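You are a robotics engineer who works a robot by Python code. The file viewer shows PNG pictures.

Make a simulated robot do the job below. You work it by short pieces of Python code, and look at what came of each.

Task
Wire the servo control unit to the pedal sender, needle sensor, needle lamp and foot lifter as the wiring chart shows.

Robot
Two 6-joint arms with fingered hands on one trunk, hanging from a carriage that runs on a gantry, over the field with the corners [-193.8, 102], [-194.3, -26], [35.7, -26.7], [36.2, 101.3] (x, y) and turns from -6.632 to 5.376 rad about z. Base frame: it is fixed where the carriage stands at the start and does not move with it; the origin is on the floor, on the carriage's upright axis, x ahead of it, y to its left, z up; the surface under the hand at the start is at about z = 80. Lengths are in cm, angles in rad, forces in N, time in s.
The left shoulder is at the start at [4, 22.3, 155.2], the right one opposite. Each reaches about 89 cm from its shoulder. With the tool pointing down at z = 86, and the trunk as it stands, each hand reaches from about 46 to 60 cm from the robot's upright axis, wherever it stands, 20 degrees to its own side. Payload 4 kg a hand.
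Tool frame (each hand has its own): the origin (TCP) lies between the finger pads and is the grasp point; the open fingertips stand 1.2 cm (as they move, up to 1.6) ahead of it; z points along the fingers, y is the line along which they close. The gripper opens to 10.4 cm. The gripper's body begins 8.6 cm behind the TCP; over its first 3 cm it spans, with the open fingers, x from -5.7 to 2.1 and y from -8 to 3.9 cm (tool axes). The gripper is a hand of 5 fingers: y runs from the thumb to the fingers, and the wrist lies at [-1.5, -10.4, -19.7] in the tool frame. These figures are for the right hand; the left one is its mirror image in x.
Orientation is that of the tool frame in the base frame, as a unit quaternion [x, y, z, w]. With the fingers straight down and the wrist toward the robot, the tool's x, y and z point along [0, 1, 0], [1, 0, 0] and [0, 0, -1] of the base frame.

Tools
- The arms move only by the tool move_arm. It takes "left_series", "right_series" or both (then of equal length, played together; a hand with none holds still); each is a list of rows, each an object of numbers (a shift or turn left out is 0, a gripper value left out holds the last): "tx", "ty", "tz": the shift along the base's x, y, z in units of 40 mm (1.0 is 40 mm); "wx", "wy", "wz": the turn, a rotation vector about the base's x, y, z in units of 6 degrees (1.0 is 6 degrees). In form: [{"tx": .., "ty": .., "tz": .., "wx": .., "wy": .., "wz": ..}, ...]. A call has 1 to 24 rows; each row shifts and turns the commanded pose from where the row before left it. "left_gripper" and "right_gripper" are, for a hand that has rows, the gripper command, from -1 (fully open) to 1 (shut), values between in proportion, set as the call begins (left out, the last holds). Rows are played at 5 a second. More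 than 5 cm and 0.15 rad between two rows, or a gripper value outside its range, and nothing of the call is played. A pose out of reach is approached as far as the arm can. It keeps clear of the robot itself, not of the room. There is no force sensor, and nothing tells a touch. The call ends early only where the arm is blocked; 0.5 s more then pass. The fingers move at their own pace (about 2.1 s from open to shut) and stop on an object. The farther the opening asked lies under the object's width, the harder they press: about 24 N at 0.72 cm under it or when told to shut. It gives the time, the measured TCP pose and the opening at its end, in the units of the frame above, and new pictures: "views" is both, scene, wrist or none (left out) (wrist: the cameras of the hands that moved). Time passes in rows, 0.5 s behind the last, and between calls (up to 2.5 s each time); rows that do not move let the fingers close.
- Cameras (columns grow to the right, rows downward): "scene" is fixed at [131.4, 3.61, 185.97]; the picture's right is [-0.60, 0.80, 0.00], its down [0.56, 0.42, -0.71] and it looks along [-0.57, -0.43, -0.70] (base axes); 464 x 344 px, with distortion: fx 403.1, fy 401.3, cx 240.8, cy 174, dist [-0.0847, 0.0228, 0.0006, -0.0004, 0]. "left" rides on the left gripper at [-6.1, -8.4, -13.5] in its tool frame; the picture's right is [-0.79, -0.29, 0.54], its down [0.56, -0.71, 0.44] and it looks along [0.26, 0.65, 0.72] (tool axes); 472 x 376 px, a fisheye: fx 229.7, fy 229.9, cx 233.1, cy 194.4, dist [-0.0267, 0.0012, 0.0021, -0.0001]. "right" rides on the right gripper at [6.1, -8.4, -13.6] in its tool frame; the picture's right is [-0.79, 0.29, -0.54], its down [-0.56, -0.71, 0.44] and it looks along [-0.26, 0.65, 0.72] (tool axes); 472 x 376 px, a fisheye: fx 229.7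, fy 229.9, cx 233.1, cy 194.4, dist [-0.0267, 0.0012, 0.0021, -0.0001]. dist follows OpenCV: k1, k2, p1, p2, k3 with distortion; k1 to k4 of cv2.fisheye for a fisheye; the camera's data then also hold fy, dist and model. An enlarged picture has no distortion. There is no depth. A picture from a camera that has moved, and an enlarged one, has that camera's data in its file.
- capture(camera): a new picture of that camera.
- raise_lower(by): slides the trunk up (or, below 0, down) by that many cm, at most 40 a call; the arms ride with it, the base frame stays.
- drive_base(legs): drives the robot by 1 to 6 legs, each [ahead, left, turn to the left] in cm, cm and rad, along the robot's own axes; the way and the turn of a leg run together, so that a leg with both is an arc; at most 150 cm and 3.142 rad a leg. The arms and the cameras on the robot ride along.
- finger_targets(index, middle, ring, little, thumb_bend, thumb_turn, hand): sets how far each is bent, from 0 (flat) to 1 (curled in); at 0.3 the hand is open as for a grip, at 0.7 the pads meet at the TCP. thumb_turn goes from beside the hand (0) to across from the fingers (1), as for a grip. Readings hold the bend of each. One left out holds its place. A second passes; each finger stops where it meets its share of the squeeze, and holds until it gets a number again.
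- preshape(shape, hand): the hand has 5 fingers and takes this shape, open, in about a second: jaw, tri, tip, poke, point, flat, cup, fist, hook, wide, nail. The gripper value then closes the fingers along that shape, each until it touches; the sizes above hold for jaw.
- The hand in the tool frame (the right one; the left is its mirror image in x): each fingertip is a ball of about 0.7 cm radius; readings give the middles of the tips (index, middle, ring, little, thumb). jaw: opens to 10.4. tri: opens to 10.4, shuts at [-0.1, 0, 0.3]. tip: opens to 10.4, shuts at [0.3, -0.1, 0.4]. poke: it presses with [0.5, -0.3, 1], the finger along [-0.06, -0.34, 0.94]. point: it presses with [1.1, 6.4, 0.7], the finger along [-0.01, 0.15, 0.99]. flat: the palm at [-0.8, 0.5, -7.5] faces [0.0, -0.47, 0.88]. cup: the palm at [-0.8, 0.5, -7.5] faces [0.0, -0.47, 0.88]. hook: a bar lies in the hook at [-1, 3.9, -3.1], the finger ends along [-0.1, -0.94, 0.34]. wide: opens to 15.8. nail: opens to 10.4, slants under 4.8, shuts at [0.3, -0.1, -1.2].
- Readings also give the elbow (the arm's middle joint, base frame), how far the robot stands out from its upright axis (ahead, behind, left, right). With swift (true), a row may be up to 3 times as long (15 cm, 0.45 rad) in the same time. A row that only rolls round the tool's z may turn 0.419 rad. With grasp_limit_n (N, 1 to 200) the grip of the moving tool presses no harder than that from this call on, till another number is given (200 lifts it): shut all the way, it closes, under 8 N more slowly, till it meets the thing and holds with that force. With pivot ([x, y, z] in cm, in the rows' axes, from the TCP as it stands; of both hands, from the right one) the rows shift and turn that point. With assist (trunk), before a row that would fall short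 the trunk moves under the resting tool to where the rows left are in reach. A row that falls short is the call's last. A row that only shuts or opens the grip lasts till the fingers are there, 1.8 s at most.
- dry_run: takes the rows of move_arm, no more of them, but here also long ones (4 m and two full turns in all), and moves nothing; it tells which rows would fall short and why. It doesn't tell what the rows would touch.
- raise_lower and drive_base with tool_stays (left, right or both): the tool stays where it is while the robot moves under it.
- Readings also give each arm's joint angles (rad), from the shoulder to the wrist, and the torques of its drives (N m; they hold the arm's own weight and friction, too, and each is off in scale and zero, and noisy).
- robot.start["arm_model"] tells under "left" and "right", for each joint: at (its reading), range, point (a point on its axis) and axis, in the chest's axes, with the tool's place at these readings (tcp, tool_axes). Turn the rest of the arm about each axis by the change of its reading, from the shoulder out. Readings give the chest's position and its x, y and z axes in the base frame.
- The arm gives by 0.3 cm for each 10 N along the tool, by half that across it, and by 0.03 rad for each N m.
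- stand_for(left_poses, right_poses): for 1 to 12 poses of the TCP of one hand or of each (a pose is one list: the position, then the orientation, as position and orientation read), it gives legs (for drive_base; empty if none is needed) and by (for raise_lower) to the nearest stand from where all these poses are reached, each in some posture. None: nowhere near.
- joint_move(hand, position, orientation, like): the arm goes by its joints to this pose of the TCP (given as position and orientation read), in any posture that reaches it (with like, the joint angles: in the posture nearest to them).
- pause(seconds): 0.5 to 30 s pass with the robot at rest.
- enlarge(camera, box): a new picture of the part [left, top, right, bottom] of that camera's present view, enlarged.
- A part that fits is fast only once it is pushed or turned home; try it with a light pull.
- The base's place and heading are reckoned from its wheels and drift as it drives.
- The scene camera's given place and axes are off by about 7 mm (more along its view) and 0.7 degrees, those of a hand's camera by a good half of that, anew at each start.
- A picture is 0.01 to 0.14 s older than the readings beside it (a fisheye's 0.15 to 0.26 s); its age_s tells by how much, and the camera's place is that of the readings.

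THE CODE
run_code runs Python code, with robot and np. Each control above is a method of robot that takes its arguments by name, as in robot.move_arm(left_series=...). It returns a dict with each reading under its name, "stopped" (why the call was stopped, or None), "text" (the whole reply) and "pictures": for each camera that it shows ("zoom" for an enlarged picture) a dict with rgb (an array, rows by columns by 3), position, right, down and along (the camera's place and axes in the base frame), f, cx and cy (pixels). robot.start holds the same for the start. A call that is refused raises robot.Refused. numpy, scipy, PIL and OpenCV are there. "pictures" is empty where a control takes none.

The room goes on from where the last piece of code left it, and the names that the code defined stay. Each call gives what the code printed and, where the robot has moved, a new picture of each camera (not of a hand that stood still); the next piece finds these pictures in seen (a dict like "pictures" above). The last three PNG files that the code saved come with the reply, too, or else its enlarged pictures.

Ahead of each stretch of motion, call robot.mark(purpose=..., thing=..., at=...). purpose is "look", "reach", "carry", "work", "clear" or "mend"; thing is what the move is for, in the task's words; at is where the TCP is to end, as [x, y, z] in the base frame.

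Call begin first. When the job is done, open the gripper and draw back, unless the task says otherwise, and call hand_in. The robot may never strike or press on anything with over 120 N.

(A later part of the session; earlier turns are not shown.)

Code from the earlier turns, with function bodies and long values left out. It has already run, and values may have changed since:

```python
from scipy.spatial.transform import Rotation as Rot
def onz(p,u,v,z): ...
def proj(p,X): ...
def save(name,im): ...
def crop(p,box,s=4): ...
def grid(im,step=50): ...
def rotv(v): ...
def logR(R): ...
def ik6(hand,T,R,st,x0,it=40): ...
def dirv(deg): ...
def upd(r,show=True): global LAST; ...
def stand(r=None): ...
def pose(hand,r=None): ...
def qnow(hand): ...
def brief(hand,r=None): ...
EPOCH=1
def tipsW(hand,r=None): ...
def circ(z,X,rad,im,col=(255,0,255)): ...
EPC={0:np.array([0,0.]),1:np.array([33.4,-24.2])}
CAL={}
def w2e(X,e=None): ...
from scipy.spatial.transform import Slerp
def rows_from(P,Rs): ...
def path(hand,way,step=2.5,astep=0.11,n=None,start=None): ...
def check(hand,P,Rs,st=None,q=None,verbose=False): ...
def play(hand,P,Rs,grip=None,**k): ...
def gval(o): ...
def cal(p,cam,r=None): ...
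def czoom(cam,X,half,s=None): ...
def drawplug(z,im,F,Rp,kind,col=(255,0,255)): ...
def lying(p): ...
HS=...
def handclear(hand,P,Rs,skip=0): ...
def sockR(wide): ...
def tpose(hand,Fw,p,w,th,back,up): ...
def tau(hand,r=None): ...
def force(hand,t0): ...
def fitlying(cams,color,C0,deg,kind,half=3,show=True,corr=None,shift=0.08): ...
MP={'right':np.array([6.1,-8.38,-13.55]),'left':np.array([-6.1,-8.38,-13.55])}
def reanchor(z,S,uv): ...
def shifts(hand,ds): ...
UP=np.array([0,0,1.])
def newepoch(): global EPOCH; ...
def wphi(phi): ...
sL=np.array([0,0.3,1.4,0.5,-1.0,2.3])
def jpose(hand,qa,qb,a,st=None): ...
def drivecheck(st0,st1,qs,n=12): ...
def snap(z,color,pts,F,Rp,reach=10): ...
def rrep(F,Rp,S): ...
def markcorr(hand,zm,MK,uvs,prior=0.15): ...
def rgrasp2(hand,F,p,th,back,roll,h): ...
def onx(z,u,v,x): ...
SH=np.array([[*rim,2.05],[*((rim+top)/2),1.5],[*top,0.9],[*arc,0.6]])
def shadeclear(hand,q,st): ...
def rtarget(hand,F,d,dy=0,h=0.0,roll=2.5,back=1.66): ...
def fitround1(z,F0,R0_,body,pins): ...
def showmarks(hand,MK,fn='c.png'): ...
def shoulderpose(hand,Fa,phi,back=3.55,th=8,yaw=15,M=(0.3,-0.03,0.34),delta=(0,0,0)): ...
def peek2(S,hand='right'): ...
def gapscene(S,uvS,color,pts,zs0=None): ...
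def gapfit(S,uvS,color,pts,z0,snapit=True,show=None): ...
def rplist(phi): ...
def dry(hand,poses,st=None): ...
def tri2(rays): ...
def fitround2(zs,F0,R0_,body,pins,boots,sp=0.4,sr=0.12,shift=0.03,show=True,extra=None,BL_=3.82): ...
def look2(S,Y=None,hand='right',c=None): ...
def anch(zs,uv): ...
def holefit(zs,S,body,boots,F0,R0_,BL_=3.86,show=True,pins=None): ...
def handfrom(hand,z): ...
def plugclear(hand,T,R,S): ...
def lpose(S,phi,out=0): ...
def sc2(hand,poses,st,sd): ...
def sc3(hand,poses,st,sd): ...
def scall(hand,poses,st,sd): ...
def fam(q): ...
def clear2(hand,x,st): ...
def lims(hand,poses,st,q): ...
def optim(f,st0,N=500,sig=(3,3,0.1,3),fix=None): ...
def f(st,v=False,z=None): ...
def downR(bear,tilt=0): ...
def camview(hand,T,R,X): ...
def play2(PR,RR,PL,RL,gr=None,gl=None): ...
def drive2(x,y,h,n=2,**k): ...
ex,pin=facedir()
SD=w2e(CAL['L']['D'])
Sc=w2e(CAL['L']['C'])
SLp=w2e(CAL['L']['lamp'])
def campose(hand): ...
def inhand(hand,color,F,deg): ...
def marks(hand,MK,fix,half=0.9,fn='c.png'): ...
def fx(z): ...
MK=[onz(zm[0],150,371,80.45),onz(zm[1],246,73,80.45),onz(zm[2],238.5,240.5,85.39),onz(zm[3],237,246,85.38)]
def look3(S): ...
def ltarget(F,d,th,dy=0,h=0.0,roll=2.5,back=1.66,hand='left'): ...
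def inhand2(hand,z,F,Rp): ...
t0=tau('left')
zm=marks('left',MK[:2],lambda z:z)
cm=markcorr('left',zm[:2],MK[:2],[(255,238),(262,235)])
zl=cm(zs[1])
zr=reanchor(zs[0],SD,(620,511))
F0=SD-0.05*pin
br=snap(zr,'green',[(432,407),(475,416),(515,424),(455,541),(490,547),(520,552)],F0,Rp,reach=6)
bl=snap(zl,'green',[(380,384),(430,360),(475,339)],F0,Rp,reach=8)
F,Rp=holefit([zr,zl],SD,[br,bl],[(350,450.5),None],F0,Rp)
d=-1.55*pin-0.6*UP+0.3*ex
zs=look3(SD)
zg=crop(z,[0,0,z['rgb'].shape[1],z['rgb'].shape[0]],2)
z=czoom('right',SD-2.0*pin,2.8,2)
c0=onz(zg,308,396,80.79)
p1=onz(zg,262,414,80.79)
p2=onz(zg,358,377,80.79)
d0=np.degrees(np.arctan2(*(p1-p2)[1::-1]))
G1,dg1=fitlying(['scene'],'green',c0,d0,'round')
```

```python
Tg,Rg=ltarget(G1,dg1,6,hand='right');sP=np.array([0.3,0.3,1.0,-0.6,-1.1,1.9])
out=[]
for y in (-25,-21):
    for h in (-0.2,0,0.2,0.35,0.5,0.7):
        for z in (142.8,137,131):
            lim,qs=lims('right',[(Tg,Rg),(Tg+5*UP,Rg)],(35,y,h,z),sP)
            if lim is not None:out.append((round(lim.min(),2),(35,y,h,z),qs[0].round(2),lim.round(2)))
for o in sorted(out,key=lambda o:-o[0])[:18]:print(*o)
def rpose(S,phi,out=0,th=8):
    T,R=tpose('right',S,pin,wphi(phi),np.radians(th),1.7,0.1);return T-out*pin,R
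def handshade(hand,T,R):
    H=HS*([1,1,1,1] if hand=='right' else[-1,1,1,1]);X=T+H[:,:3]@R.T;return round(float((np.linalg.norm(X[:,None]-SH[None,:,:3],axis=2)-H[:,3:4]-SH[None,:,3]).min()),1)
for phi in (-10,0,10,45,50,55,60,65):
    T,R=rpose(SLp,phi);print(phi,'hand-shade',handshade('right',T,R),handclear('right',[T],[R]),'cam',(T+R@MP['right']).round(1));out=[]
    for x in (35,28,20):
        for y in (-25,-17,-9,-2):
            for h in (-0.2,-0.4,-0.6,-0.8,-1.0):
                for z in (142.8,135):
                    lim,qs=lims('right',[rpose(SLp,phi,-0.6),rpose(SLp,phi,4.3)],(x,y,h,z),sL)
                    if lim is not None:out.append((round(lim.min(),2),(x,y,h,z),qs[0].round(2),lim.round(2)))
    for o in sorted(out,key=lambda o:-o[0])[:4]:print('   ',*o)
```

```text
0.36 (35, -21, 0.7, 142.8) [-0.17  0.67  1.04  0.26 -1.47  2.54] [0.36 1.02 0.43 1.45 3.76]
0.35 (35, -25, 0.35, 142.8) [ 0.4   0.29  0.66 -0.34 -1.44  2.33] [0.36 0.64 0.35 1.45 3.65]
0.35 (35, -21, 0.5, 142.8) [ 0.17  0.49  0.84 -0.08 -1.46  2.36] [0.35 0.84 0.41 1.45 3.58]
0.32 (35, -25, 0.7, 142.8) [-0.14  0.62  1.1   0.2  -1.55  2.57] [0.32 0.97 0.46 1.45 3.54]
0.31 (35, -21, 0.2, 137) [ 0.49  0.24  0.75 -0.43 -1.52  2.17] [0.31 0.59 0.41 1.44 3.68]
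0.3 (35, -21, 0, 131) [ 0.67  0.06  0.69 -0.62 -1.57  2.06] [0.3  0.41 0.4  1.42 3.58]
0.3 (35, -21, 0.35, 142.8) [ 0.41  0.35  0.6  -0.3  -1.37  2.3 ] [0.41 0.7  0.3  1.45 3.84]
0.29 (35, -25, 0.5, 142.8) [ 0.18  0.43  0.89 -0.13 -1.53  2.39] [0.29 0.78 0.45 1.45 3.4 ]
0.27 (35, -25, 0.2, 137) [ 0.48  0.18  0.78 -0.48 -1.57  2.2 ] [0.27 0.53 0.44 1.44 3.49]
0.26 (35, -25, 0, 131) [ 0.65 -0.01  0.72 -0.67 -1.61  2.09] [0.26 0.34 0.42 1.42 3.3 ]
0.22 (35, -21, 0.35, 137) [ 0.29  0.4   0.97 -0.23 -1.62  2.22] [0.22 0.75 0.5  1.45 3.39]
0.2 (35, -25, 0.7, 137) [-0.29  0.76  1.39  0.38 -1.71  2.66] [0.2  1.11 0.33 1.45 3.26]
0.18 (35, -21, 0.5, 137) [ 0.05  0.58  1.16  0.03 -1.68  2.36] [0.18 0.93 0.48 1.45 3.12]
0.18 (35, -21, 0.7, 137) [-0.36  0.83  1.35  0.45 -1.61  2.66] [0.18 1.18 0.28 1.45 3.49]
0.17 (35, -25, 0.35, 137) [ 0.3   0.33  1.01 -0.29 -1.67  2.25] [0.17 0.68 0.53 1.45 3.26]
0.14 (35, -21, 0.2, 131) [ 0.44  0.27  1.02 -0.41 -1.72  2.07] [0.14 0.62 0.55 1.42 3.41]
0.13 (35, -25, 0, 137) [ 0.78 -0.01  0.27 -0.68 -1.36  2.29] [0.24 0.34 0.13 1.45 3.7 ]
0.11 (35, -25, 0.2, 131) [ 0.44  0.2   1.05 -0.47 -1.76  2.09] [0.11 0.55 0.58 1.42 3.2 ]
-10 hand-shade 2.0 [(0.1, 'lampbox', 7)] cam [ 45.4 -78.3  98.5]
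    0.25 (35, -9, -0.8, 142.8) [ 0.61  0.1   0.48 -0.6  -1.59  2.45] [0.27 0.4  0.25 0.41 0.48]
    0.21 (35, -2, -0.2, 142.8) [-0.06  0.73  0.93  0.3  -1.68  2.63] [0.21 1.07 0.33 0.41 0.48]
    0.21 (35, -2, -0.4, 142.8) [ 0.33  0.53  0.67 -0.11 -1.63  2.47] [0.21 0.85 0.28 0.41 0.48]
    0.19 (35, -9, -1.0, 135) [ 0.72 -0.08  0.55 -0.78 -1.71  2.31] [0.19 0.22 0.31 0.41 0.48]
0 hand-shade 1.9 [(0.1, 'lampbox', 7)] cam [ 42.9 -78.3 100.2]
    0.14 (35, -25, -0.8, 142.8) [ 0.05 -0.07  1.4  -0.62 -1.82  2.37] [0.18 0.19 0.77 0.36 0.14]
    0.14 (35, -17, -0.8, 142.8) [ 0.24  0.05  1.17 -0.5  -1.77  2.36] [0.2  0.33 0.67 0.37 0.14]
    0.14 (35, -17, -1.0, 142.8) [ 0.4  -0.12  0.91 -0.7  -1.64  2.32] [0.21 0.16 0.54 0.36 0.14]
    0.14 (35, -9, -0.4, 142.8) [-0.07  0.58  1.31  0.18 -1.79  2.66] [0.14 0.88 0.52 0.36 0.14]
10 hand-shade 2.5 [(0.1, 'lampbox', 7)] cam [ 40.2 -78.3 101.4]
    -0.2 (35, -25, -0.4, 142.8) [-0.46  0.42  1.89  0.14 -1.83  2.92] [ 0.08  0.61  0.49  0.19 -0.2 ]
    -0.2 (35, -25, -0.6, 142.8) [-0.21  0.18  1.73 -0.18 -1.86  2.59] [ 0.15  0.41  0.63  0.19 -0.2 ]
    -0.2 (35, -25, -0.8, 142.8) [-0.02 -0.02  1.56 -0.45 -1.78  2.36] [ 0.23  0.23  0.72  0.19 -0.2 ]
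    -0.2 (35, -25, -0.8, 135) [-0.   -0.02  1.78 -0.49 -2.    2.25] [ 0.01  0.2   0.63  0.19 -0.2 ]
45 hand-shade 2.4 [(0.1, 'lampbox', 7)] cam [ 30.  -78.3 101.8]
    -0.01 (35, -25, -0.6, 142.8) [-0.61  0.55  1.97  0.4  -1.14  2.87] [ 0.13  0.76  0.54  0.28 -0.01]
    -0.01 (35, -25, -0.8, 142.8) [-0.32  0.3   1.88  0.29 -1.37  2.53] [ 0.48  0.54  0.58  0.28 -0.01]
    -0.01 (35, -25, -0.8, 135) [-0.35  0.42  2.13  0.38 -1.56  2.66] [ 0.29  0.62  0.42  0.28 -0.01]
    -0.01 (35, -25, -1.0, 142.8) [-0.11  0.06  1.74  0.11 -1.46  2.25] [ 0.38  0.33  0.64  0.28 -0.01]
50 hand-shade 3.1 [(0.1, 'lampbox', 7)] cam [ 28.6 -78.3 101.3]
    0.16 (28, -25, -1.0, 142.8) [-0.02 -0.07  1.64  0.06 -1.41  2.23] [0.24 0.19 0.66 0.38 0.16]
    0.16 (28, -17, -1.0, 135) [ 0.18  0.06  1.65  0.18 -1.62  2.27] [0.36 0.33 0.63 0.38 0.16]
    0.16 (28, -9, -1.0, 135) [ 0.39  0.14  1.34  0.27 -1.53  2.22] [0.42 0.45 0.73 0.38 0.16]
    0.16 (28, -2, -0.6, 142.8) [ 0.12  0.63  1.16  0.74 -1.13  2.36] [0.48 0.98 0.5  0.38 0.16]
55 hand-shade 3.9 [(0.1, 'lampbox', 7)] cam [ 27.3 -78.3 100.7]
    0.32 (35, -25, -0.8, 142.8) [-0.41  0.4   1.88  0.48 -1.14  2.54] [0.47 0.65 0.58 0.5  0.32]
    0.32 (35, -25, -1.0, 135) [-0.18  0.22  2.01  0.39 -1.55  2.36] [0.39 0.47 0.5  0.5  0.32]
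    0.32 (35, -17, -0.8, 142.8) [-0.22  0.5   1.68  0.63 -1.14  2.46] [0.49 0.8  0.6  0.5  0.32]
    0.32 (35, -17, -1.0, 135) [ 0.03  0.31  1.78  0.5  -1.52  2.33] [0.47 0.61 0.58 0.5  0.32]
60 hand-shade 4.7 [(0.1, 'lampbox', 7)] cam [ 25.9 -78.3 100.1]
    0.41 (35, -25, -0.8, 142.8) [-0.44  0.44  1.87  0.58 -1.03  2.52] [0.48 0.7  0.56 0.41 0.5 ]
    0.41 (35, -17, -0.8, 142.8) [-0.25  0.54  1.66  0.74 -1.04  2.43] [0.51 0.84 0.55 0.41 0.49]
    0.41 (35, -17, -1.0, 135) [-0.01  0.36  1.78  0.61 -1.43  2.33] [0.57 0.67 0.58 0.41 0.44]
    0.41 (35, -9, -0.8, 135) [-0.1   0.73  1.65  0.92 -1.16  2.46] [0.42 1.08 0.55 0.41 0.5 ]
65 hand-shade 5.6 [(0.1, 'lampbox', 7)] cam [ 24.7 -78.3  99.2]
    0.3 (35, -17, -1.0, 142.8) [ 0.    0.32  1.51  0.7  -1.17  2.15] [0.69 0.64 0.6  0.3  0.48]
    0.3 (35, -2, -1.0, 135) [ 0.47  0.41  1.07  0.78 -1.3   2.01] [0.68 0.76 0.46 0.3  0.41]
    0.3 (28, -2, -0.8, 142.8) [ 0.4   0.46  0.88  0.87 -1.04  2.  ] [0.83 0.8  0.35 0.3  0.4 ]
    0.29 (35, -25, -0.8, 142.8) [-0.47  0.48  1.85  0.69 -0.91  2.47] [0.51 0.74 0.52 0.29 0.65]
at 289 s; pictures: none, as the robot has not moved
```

```python
s0=stand();STP=(35,-22,0.45,s0[3]);STL=(35,-16,-0.8,s0[3]);PHL=58
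print(lims('right',[(Tg,Rg),(Tg+5*UP,Rg)],STP,sP));print(lims('right',[rpose(SLp,PHL,-0.6),rpose(SLp,PHL,4.3),rpose(SLp,PHL,13)],STL,sL))
T,R=pose('left');Rpk=rotv([0,0,-0.35])@Slerp([0,1],Rot.from_matrix([R,downR(0)]))(0.7).as_matrix();Tpk=np.array([62,-54,95.])
wayL=[(T+[0.1,1.3,2.6],R),(T+[2,8,6.5],Slerp([0,1],Rot.from_matrix([R,Rpk]))(0.4).as_matrix()),(Tpk,Rpk)]
PL,RL=path('left',wayL,step=2.8,astep=0.1);ql=check('left',PL,RL)
q=qnow('left')
for T_,R_,h in zip(PL,RL,handclear('left',PL,RL)):
    q,s=ik6('left',T_,R_,s0,q);print(T_.round(1),q.round(2),h[:2],shadeclear('left',q,s0)[0],plugclear('left',T_,R_,Sc)[0])
print(robot.dry_run(left_series=rows_from(PL,RL))['text'][:100])
sm=(s0[0],s0[1],-0.6,s0[3]);drivecheck(s0,sm,{'right':qnow('right'),'left':ql},n=9);drivecheck(sm,STP,{'right':qnow('right'),'left':ql},n=5)
```

```text
(array([0.358, 0.778, 0.387, 1.452, 3.612]), [array([ 0.255,  0.428,  0.774, -0.167, -1.45 ,  2.338]), array([ 0.154,  0.487,  1.065, -0.092, -1.649,  2.311])])
(array([0.477, 0.685, 0.574, 0.457, 0.425]), [array([-0.21 ,  0.53 ,  1.634,  0.71 , -1.081,  2.422]), array([-0.333,  0.483,  1.773,  0.623, -1.073,  2.491]), array([-0.516,  0.335,  1.955,  0.444, -1.071,  2.525])])
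rows 12 margin 0.34 sv 6.8 clear 1.4 shade max dq 0.14 end q [-0.128  0.016  1.91  -0.554 -1.647  1.409]
[ 53.  -74.4  85.9] [ 0.55 -0.03  0.75 -0.5  -1.28  2.05] (0.2, 'ctl') 3.0 0.15
[ 53.1 -73.8  87.4] [ 0.51 -0.04  0.86 -0.5  -1.35  2.02] (0.7, 'ctl') 3.6 1.43
[ 53.2 -72.8  88.8] [ 0.47 -0.04  0.98 -0.5  -1.41  1.98] (1.6, 'ctl') 4.6 2.63
[ 53.5 -71.3  90.1] [ 0.41 -0.05  1.11 -0.52 -1.47  1.9 ] (3.0, 'ctl') 6.1 3.65
[ 54.1 -69.3  91.3] [ 0.34 -0.05  1.24 -0.53 -1.53  1.82] (4.9, 'ctl') 8.0 4.65
[ 54.8 -67.   92.2] [ 0.27 -0.06  1.37 -0.55 -1.57  1.74] (7.0, 'ctl') 10.2 5.78
[ 55.6 -64.9  92.9] [ 0.21 -0.06  1.48 -0.57 -1.6   1.67] (9.0, 'ctl') 12.2 7.12
[ 56.6 -62.7  93.6] [ 0.15 -0.06  1.58 -0.58 -1.62  1.61] (11.1, 'ctl') 13.9 8.81
[ 57.7 -60.6  94.1] [ 0.08 -0.05  1.67 -0.58 -1.64  1.55] (13.1, 'ctl') 15.6 10.66
[ 58.9 -58.6  94.5] [ 0.02 -0.04  1.75 -0.58 -1.65  1.5 ] (15.0, 'ctl') 17.4 12.52
[ 60.  -56.8  94.8] [-0.03 -0.02  1.81 -0.58 -1.65  1.46] (16.3, 'table') 19.2 14.28
[ 61.1 -55.3  95. ] [-0.08 -0.    1.87 -0.57 -1.65  1.43] (16.5, 'table') 20.7 15.83
[ 62. -54.  95.] [-0.13  0.02  1.91 -0.55 -1.65  1.41] (16.6, 'table') 22.1 17.11
every row is in reach
left fingertips at the last pose, as now bent (base frame): [[62.7, -54.5, 94.
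right
   ([4.0, -48.0, 101.0], 22.6, 'washer', 15.6, 'washer')
   ([10.0, -52.0, 101.0], 22.9, 'washer', 19.2, 'washer')
   ([17.0, -55.0, 101.0], 22.1, 'washer', 16.3, 'coil')
   ([24.0, -58.0, 101.0], 20.6, 'shade', 11.0, 'shade')
   ([31.0, -59.0, 101.0], 15.6, 'shade', 5.4, 'shade')
   ([38.0, -59.0, 101.0], 13.1, 'shade', 5.5, 'shade')
   ([46.0, -58.0, 101.0], 13.1, 'shade', 11.5, 'shade')
   ([53.0, -56.0, 101.0], 15.8, 'shade', 17.4, 'ctl')
   ([60.0, -52.0, 101.0], 20.4, 'shade', 20.4, 'ctl')
left
   ([62.0, -54.0, 95.0], 21.8, 'shade', 16.6, 'table')
   ([68.0, -49.0, 95.0], 25.1, 'table', 16.6, 'table')
   ([74.0, -44.0, 95.0], 26.1, 'table', 16.6, 'table')
   ([79.0, -38.0, 95.0], 26.2, 'table', 16.6, 'table')
   ([82.0, -31.0, 95.0], 26.2, 'table', 16.6, 'table')
   ([85.0, -23.0, 95.0], 26.8, 'table', 17.8, 'table')
   ([86.0, -16.0, 95.0], 27.7, 'table', 21.9, 'table')
   ([87.0, -8.0, 95.0], 29.5, 'table', 26.4, 'table')
   ([86.0, -0.0, 95.0], 32.3, 'table', 31.9, 'table')
right
   ([60.0, -52.0, 101.0], 20.4, 'shade', 20.4, 'ctl')
   ([70.0, -48.0, 101.0], 22.5, 'table', 22.8, 'table')
   ([78.0, -40.0, 101.0], 22.5, 'table', 22.8, 'table')
   ([83.0, -31.0, 101.0], 22.5, 'table', 22.8, 'table')
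   ([84.0, -22.0, 101.0], 22.5, 'table', 24.8, 'table')
left
   ([86.0, -0.0, 95.0], 32.3, 'table', 31.9, 'table')
   ([82.0, 10.0, 95.0], 36.7, 'table', 39.7, 'table')
   ([74.0, 18.0, 95.0], 39.9, 'table', 46.8, 'table')
   ([64.0, 24.0, 95.0], 37.8, 'table', 52.2, 'table')
   ([52.0, 27.0, 95.0], 34.7, 'table', 55.2, 'table')
at 289 s; pictures: scene
```

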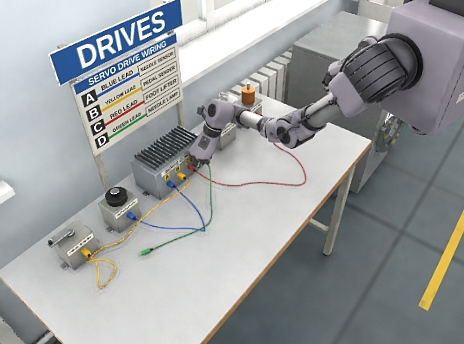

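```python
robot.mark(purpose='clear',thing='green plug in socket D',at=Tpk.tolist())
PL=np.r_[PL[:1],PL];RL=np.r_[RL[:1],RL]
play('left',PL,RL,grip=gval(1.9));brief('left')
for cam,fn in(('right','a.png'),('scene','b.png')):
    z=czoom(cam,SD-1.6*pin,2.8,2);im=z['rgb'].copy();drawplug(z,im,SD,sockR(UP),'round');save(fn,grid(im))
```

```text
t 293.3 pos [62.07, -53.65, 94.87] open 2.08 q [-0.134  0.023  1.916 -0.541 -1.648  1.414] chest [35.03, -9.79, 142.95] stopped None
 tips [[-0.78, 1.54, 0.24], [1.1, 1.68, 0.42], [2.6, -0.66, -5.53], [4.19, -0.96, -6.15], [0.02, -1.84, 0.35]] bend [0.63, 0.63, 0.95, 0.96, 0.62, 1.0] tau [6.39, 2.73, -0.18, 6.31, -1.0, 0.22, 0.16]
at 293 s; pictures: scene, left, a.png, b.png
```

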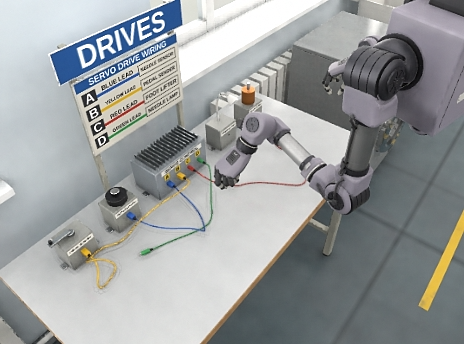

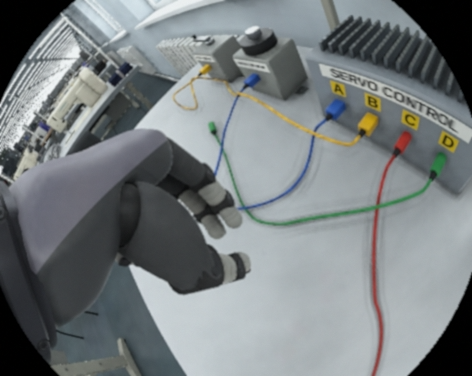

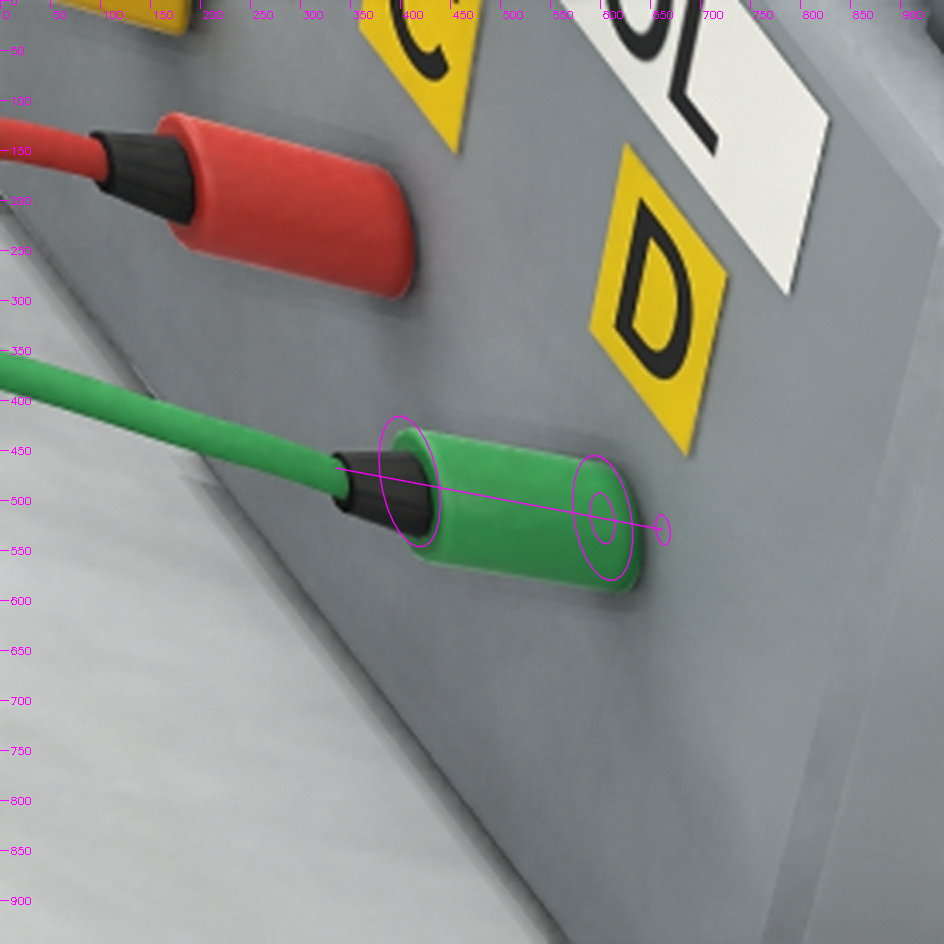

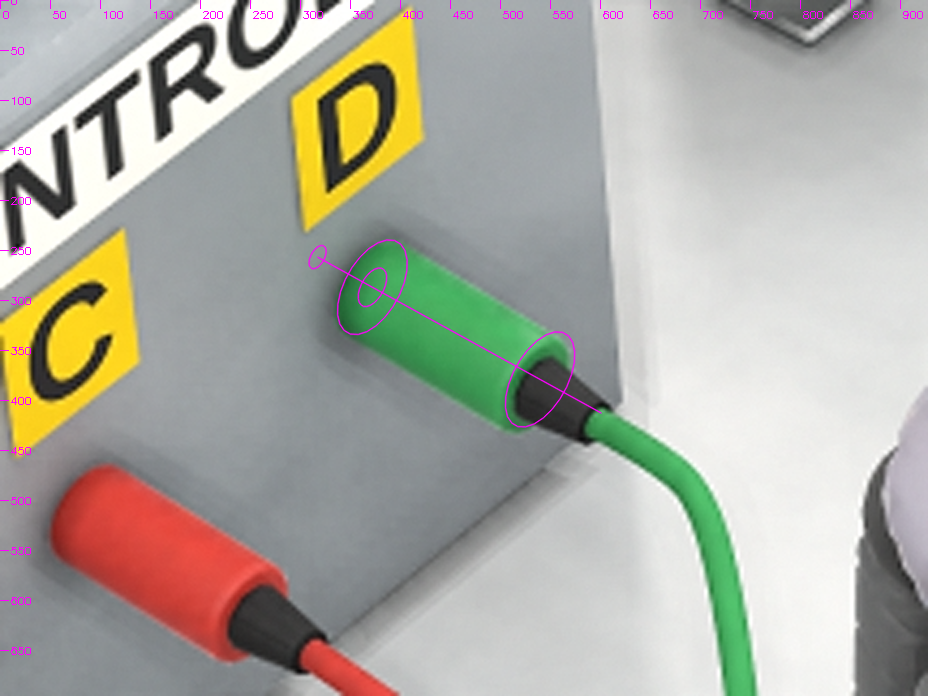

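```python
z=czoom('scene',[73,-55,81],5,2);save('a.png',z['rgb']);za=z
z=czoom('left',[72,-57,81],7,2);save('b.png',z['rgb'])
```

```text
at 293 s; pictures: a.png, b.png
```

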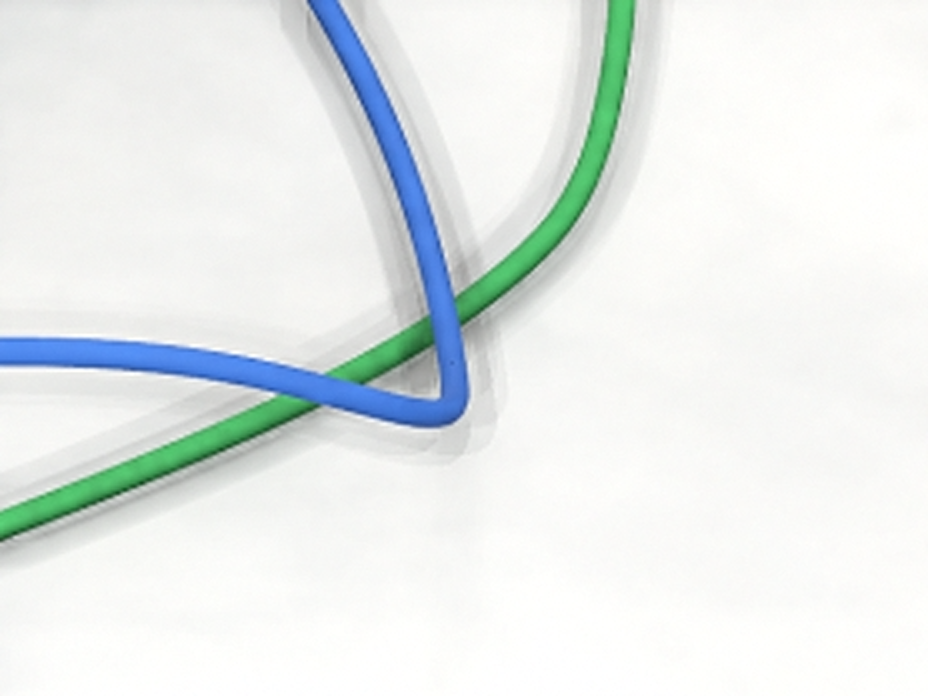

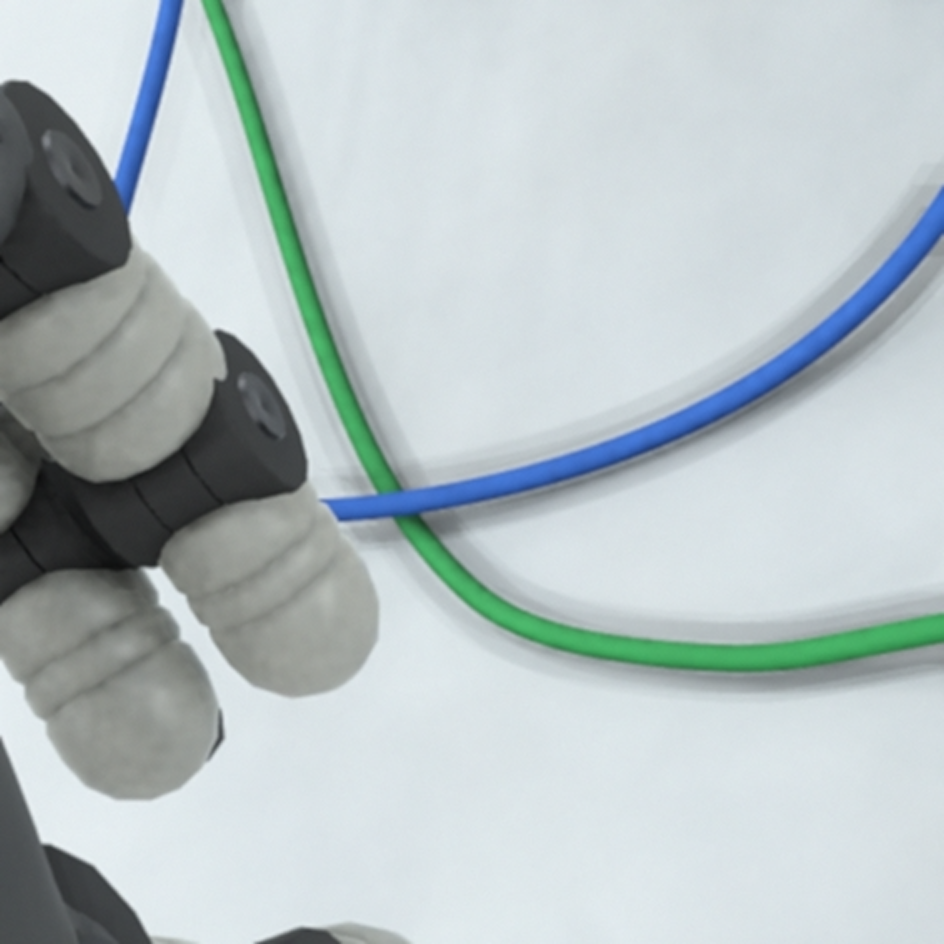

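```python
def drive3(pts,**k):
    s=np.array(stand()[:3]);legs=[]
    for p in pts:
        t=p[2]-s[2];d=rotv([0,0,-s[2]])[:2,:2]@(np.array(p[:2])-s[:2])
        V=np.eye(2) if abs(t)<1e-4 else np.array([[np.sin(t)/t,-(1-np.cos(t))/t],[(1-np.cos(t))/t,np.sin(t)/t]])
        a=np.linalg.solve(V,d);legs.append([float(a[0]),float(a[1]),float(t)]);s=np.array(p[:3],float)
    print(np.round(legs,2));r=upd(robot.drive_base(legs=legs,**k));newepoch();print(stand(),r['robot x, y, heading']);return r
G1w=rotv([0,0,CAL['E'][EPOCH][2]])@(G1-np.r_[EPC[EPOCH],0])+np.r_[EPC[EPOCH],0]+np.r_[CAL['E'][EPOCH][:2],0]
robot.mark(purpose='reach',thing='second green plug',at=Tg.round(1).tolist())
drive3([(35,stand()[1],-0.65),STP]);brief('right');brief('left')
```

```text
[[ -0.01  -0.03   1.16]
 [  1.28 -12.78   1.1 ]]
(34.76, -22.03, 0.4301448461408944, 142.71) [34.98, -21.94, 0.432]
t 299.4 pos [83.97, -22.77, 100.83] open 2.23 q [ 0.03   0.033  2.107  0.408 -1.592 -0.524] chest [34.76, -22.03, 142.71] stopped None
 tips [[0.71, 1.73, 0.35], [-0.97, 1.88, 0.38], [-2.67, -0.76, -5.59], [-4.26, -1.06, -6.17], [-0.03, -1.94, 0.27]] bend [0.62, 0.61, 0.95, 0.96, 0.62, 1.0] tau [9.99, -0.07, 0.96, 6.34, -0.24, 0.96, -0.04]
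t 299.4 pos [52.34, 26.46, 94.74] open 2.08 q [-0.131  0.019  1.911 -0.55  -1.651  1.41 ] chest [34.76, -22.03, 142.71] stopped None
 tips [[-0.78, 1.54, 0.24], [1.1, 1.68, 0.42], [2.6, -0.66, -5.53], [4.19, -0.96, -6.15], [0.02, -1.84, 0.35]] bend [0.63, 0.63, 0.95, 0.96, 0.62, 1.0] tau [6.94, 2.06, -0.12, 6.23, -1.12, 0.22, 0.04]
at 299 s; pictures: scene, right, left
```

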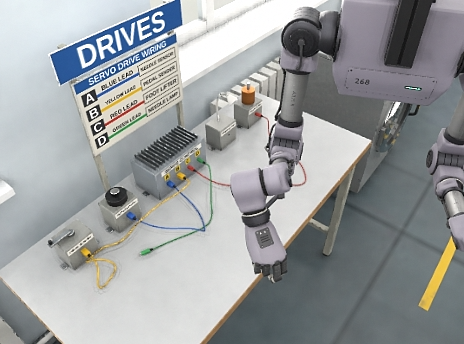

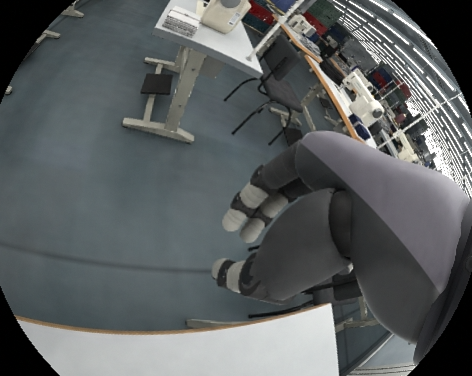

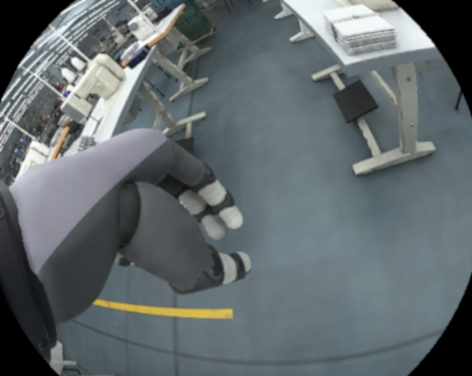

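```python
G1=w2e(G1w);Tg,Rg=ltarget(G1,dg1,6,hand='right');Th=Tg+5*UP+[0,0.5,0]
qa=qnow('right');qb=ik6('right',Th,Rg,stand(),sP)[0];print(qb)
way=[(jpose('right',qa,qb,a)[0],jpose('right',qa,qb,a)[1]) for a in(0.25,0.5,0.75)]+[(Th,Rg)]
P,Rs=path('right',way,step=3.4,astep=0.15);check('right',P,Rs);print(P[::2].round(0),[h[0] for h in handclear('right',P,Rs)])
print(max(np.linalg.norm(logR(Rs[i+1]@Rs[i].T)) for i in range(len(P)-1)),np.linalg.norm(np.diff(P,axis=0),axis=1).max())
print(robot.dry_run(right_series=rows_from(P[::2],Rs[::2]))['text'][:60])
```

```text
[ 0.194  0.457  1.045 -0.134 -1.653  2.293]
rows 27 margin 0.35 sv 7.4 clear 16.6 table max dq 0.13 end q [ 0.194  0.457  1.044 -0.134 -1.653  2.293]
[[ 84. -23. 101.]
 [ 84. -24.  99.]
 [ 85. -25.  98.]
 [ 85. -27.  96.]
 [ 86. -29.  94.]
 [ 86. -32.  92.]
 [ 87. -35.  90.]
 [ 88. -38.  89.]
 [ 89. -42.  87.]
 [ 90. -46.  86.]
 [ 91. -50.  86.]
 [ 91. -54.  86.]
 [ 91. -58.  86.]
 [ 91. -62.  86.]] [24.3, 23.3, 22.2, 20.8, 19.5, 18.1, 16.7, 15.3, 14.0, 13.0, 11.9, 10.9, 10.0, 9.2, 8.5, 8.0, 7.4, 6.9, 6.6, 6.5, 6.7, 6.9, 7.2, 7.4, 7.6, 7.8, 8.0, 8.2]
0.14613567157324997 2.1743090713122135
every row is in reach
right fingertips at the last pose, as
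at 299 s; pictures: scene
```

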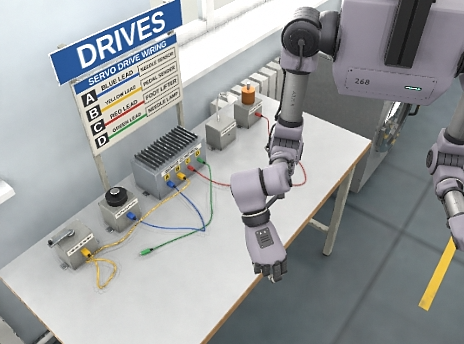

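```python
way=[(jpose('right',qa,qb,a)[0]+dz*UP,jpose('right',qa,qb,a)[1]) for a,dz in((0.25,2),(0.5,3.5),(0.75,3))]+[(Th,Rg)]
P,Rs=path('right',way,step=3.4,astep=0.15)
P=np.r_[P,P[-1:],P[-1:],P[-1:]];Rs=np.r_[Rs,Rs[-1:],Rs[-1:],Rs[-1:]]
rows=rows_from(P,Rs)
for part in(rows[:15],rows[15:]):upd(robot.move_arm(right_series=part))
brief('right')
cur=cal(robot.capture(camera='right')['pictures']['right'],'right');print({n:proj(cur,w2e(CAL['L'][n]))[0].round(0).tolist() for n in('lA','lB','lC','lD','ns','ped')})
zs=[czoom('scene',G1-1.4*dirv(dg1),3.2,2),czoom('right',G1-1.4*dirv(dg1),3.2,2)]
for z,fn in zip(zs,'ab'):
    im=z['rgb'].copy();drawplug(z,im,G1,lying(dirv(dg1)),'round')
    for i in(0,1,4):circ(z,tipsW('right')[i],0.7,im,(0,200,200))
    save(fn+'.png',grid(im))
```

```text
t 305.9 pos [91.35, -63.11, 86.48] open 2.23 q [ 0.195  0.463  1.044 -0.126 -1.649  2.29 ] chest [34.77, -22.03, 142.71] stopped None
 tips [[0.71, 1.73, 0.35], [-0.97, 1.88, 0.38], [-2.67, -0.76, -5.59], [-4.26, -1.06, -6.17], [-0.03, -1.94, 0.27]] bend [0.62, 0.61, 0.95, 0.96, 0.62, 1.0] tau [11.44, 5.96, 0.99, 4.77, -1.56, -0.66, -0.1]
{'lA': [362.0, 170.0], 'lB': [376.0, 178.0], 'lC': [387.0, 185.0], 'lD': [397.0, 190.0], 'ns': [257.0, 144.0], 'ped': [96.0, 100.0]}
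at 306 s; pictures: scene, right, a.png, b.png
```

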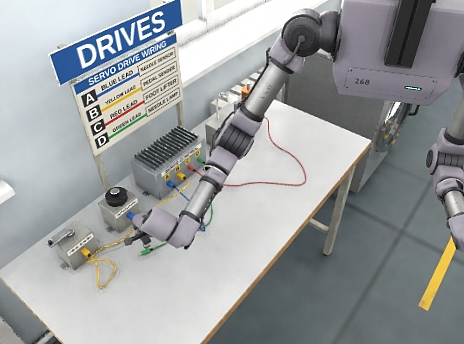

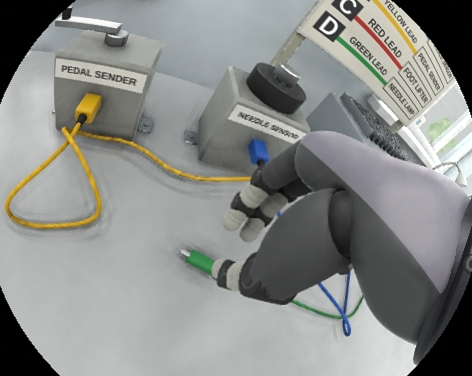

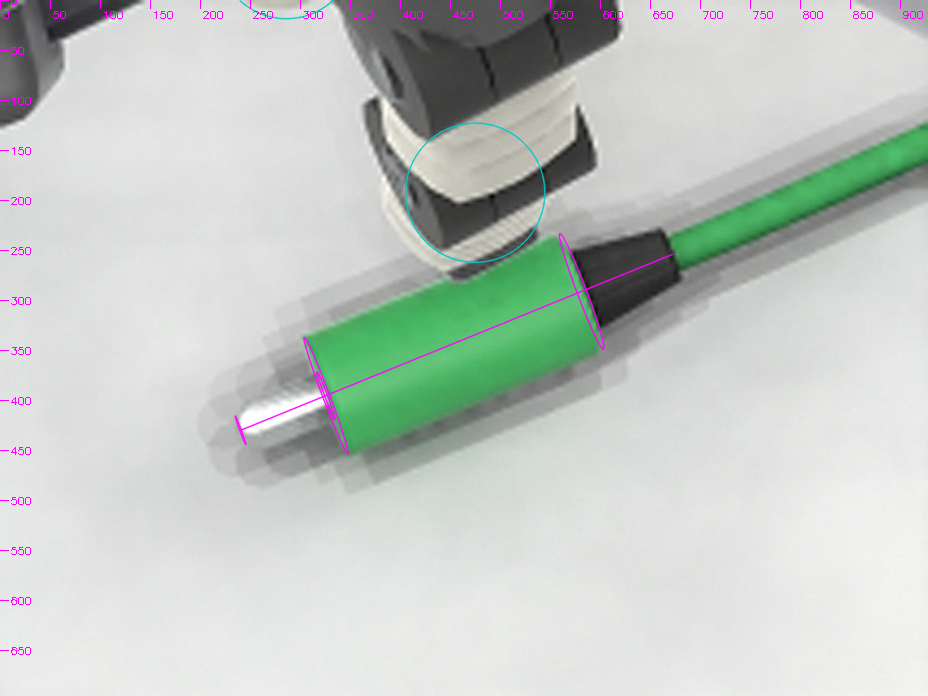

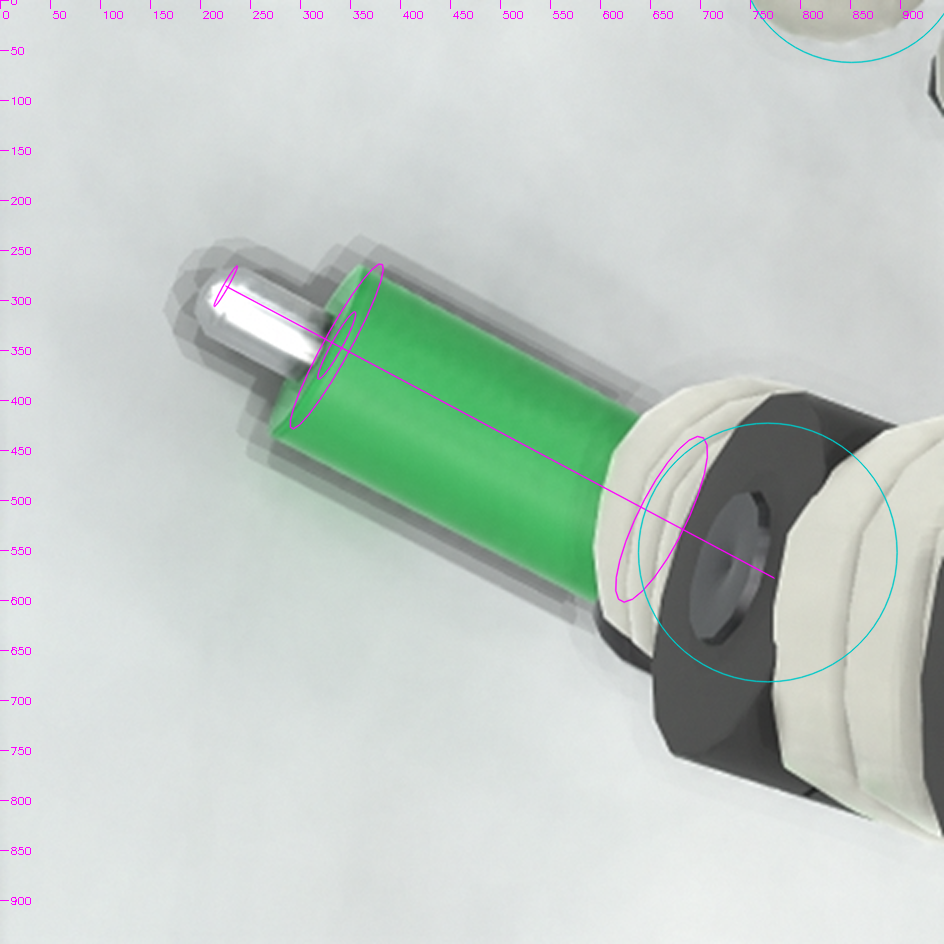

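```python
Fh,dh=fitlying(['right'],'green',G1-dirv(dg1)*1.4,dg1,'round',show=False,shift=0.005)
Tc,Rc_=campose('right');T,R=pose('right');print(Tc-T)
Fq=Fh+(T-Tc)*[1,1,0];dq=(dh+dg1)/2
Tg,Rg=ltarget(Fq,dq,4,hand='right',back=1.68);print(Tg)
robot.mark(purpose='reach',thing='second green plug',at=Tg.round(1).tolist())
P,Rs=path('right',[(Tg+2.4*UP,Rg),(Tg+0.45*UP,Rg)],step=1.6,astep=0.06);check('right',P,Rs)
P=np.r_[P,P[-1:],P[-1:],P[-1:]];Rs=np.r_[Rs,Rs[-1:],Rs[-1:],Rs[-1:]]
play('right',P,Rs);brief('right');t0=tau('right')
z=inhand('right','green',Fh,dq)
z=czoom('scene',G1-1.4*dirv(dg1),2.6,2);save('a.png',grid(z['rgb']))
```

```text
fit F [ 92.886 -64.13   80.792] axis [ 0.911 -0.413  0.   ] wide [-0. -0.  1.] drot [ 0.  -0.   0.2] sd [0.03 0.02 0.03] [0.6 0.4 0.5] shift [-0.  0.] inl [0.64] 
front [ 92.886 -64.13   80.792] yaw -24.4
[ 0.169 -0.083 -0.021]
[ 91.252 -63.36   81.262]
rows 4 margin 0.35 sv 5.5 clear 12.1 table max dq 0.09 end q [ 0.305  0.416  0.742 -0.178 -1.472  2.291]
t 307.4 pos [91.06, -63.45, 81.64] open 2.23 q [ 0.304  0.414  0.738 -0.183 -1.468  2.297] chest [34.76, -22.04, 142.71] stopped None
 tips [[0.71, 1.73, 0.35], [-0.97, 1.88, 0.38], [-2.67, -0.76, -5.59], [-4.26, -1.06, -6.17], [-0.03, -1.94, 0.27]] bend [0.62, 0.61, 0.95, 0.96, 0.62, 1.0] tau [12.06, 6.3, 0.95, 4.63, -1.34, -0.77, -0.07]
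fit F [ 92.796 -64.334  80.787] axis [ 0.907 -0.42   0.001] wide [-0.001  0.     1.   ] drot [ 0.  -0.  -0.3] sd [0.03 0.02 0.03] [0.6 0.4 0.7] shift [-0.  0.] inl [0.6] 
front [ 92.796 -64.334  80.787] yaw -24.8
in hand [1.789 0.009 1.033] [0.997 0.006 0.073] z 81.68558081691144 81.64
at 307 s; pictures: scene, right, v.png, a.png
```

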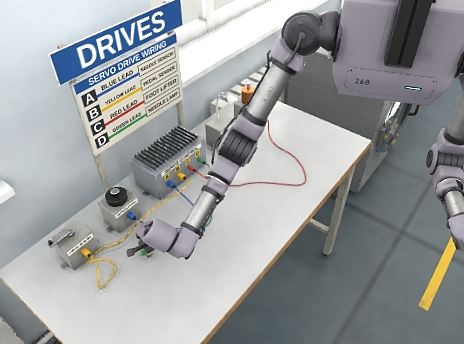

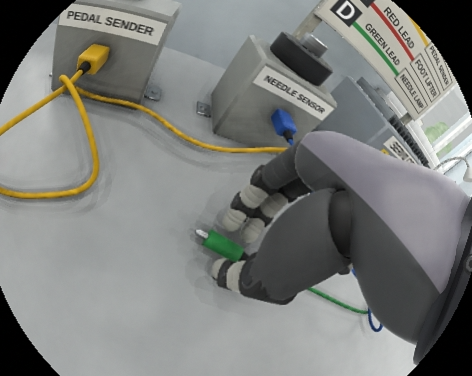

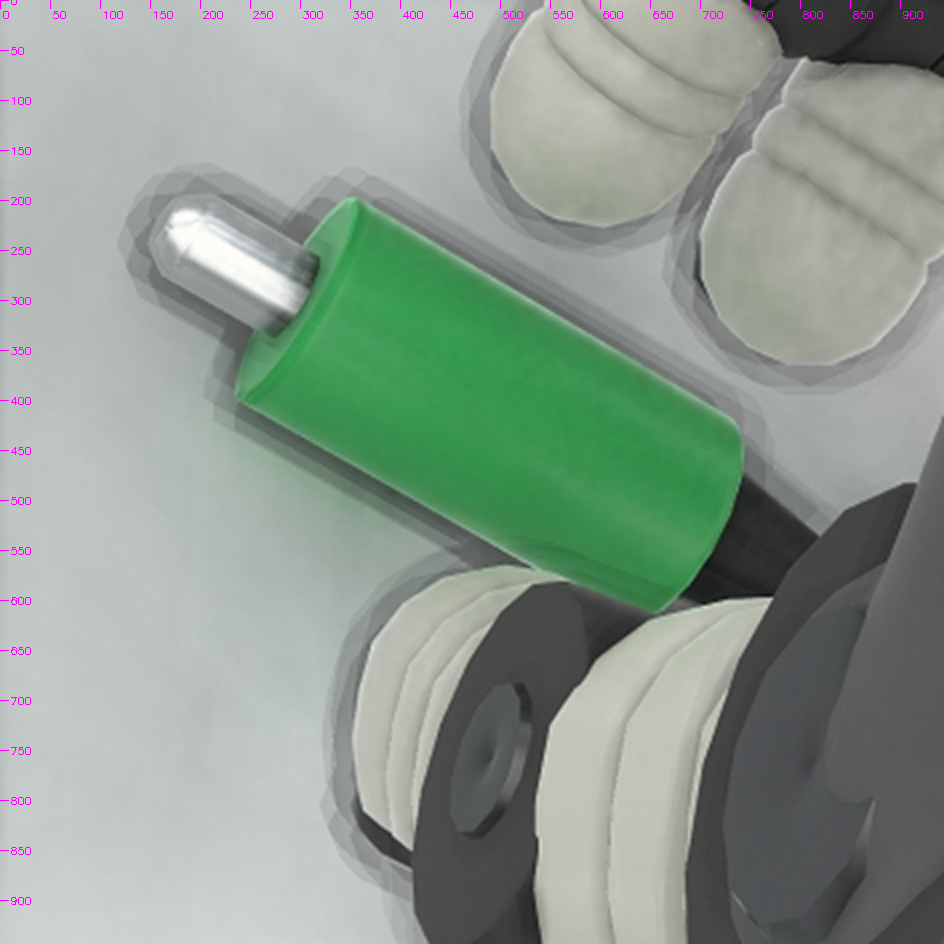

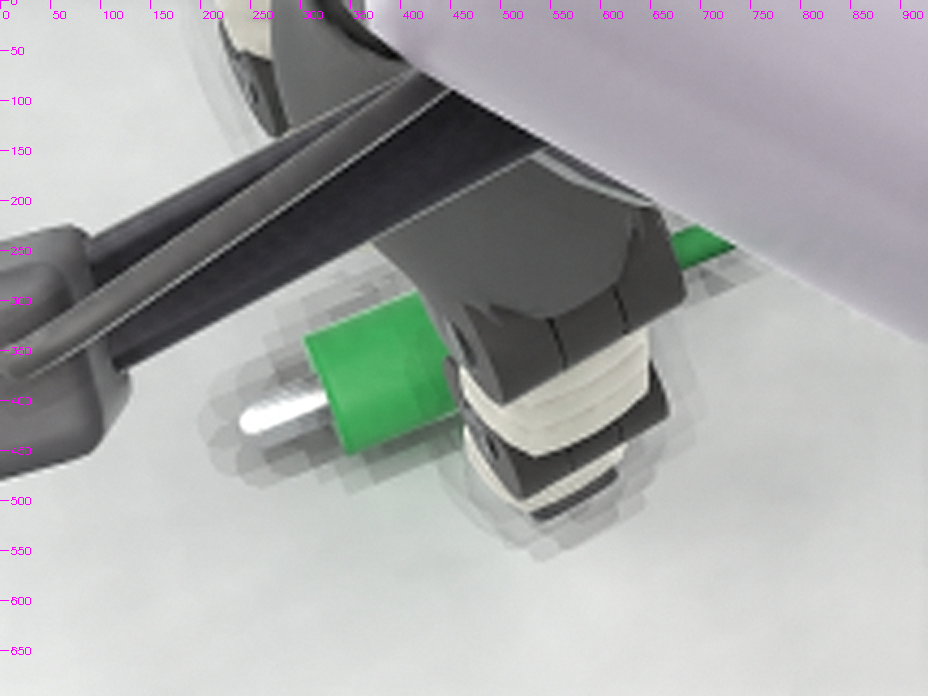

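```python
T,R=pose('right');d=0.27*dirv(dq)+0.08*R[:,1]-0.6*UP
shifts('right',[0.27*dirv(dq)+0.08*R[:,1]-0.3*UP,-0.3*UP,0*d,0*d,0*d]);brief('right');force('right',t0)
z=inhand('right','green',Fh,dq)
```

```text
t 308.5 pos [91.43, -63.5, 81.17] open 2.28 q [ 0.332  0.41   0.679 -0.194 -1.431  2.297] chest [34.78, -22.04, 142.71] stopped None
 tips [[0.71, 1.73, 0.35], [-0.97, 1.88, 0.38], [-2.67, -0.76, -5.59], [-4.26, -1.06, -6.17], [-0.1, -1.8, 0.28]] bend [0.62, 0.61, 0.95, 0.96, 0.61, 1.0] tau [10.75, 5.36, 0.85, 3.69, -0.72, -0.03, -0.07]
force by the hand (ex,in,up) N [ 2.3  1.9 -7. ]
fit F [ 92.942 -64.165  80.786] axis [ 0.912 -0.41   0.001] wide [-0.001  0.001  1.   ] drot [-0.  -0.1  0.3] sd [0.03 0.02 0.03] [0.6 0.4 0.6] shift [-0.  0.] inl [0.66] 
front [ 92.942 -64.165  80.786] yaw -24.2
in hand [1.406 0.008 0.579] [ 0.997 -0.004  0.072] z 81.2610416737743 81.17
at 309 s; pictures: scene, right, v.png
```

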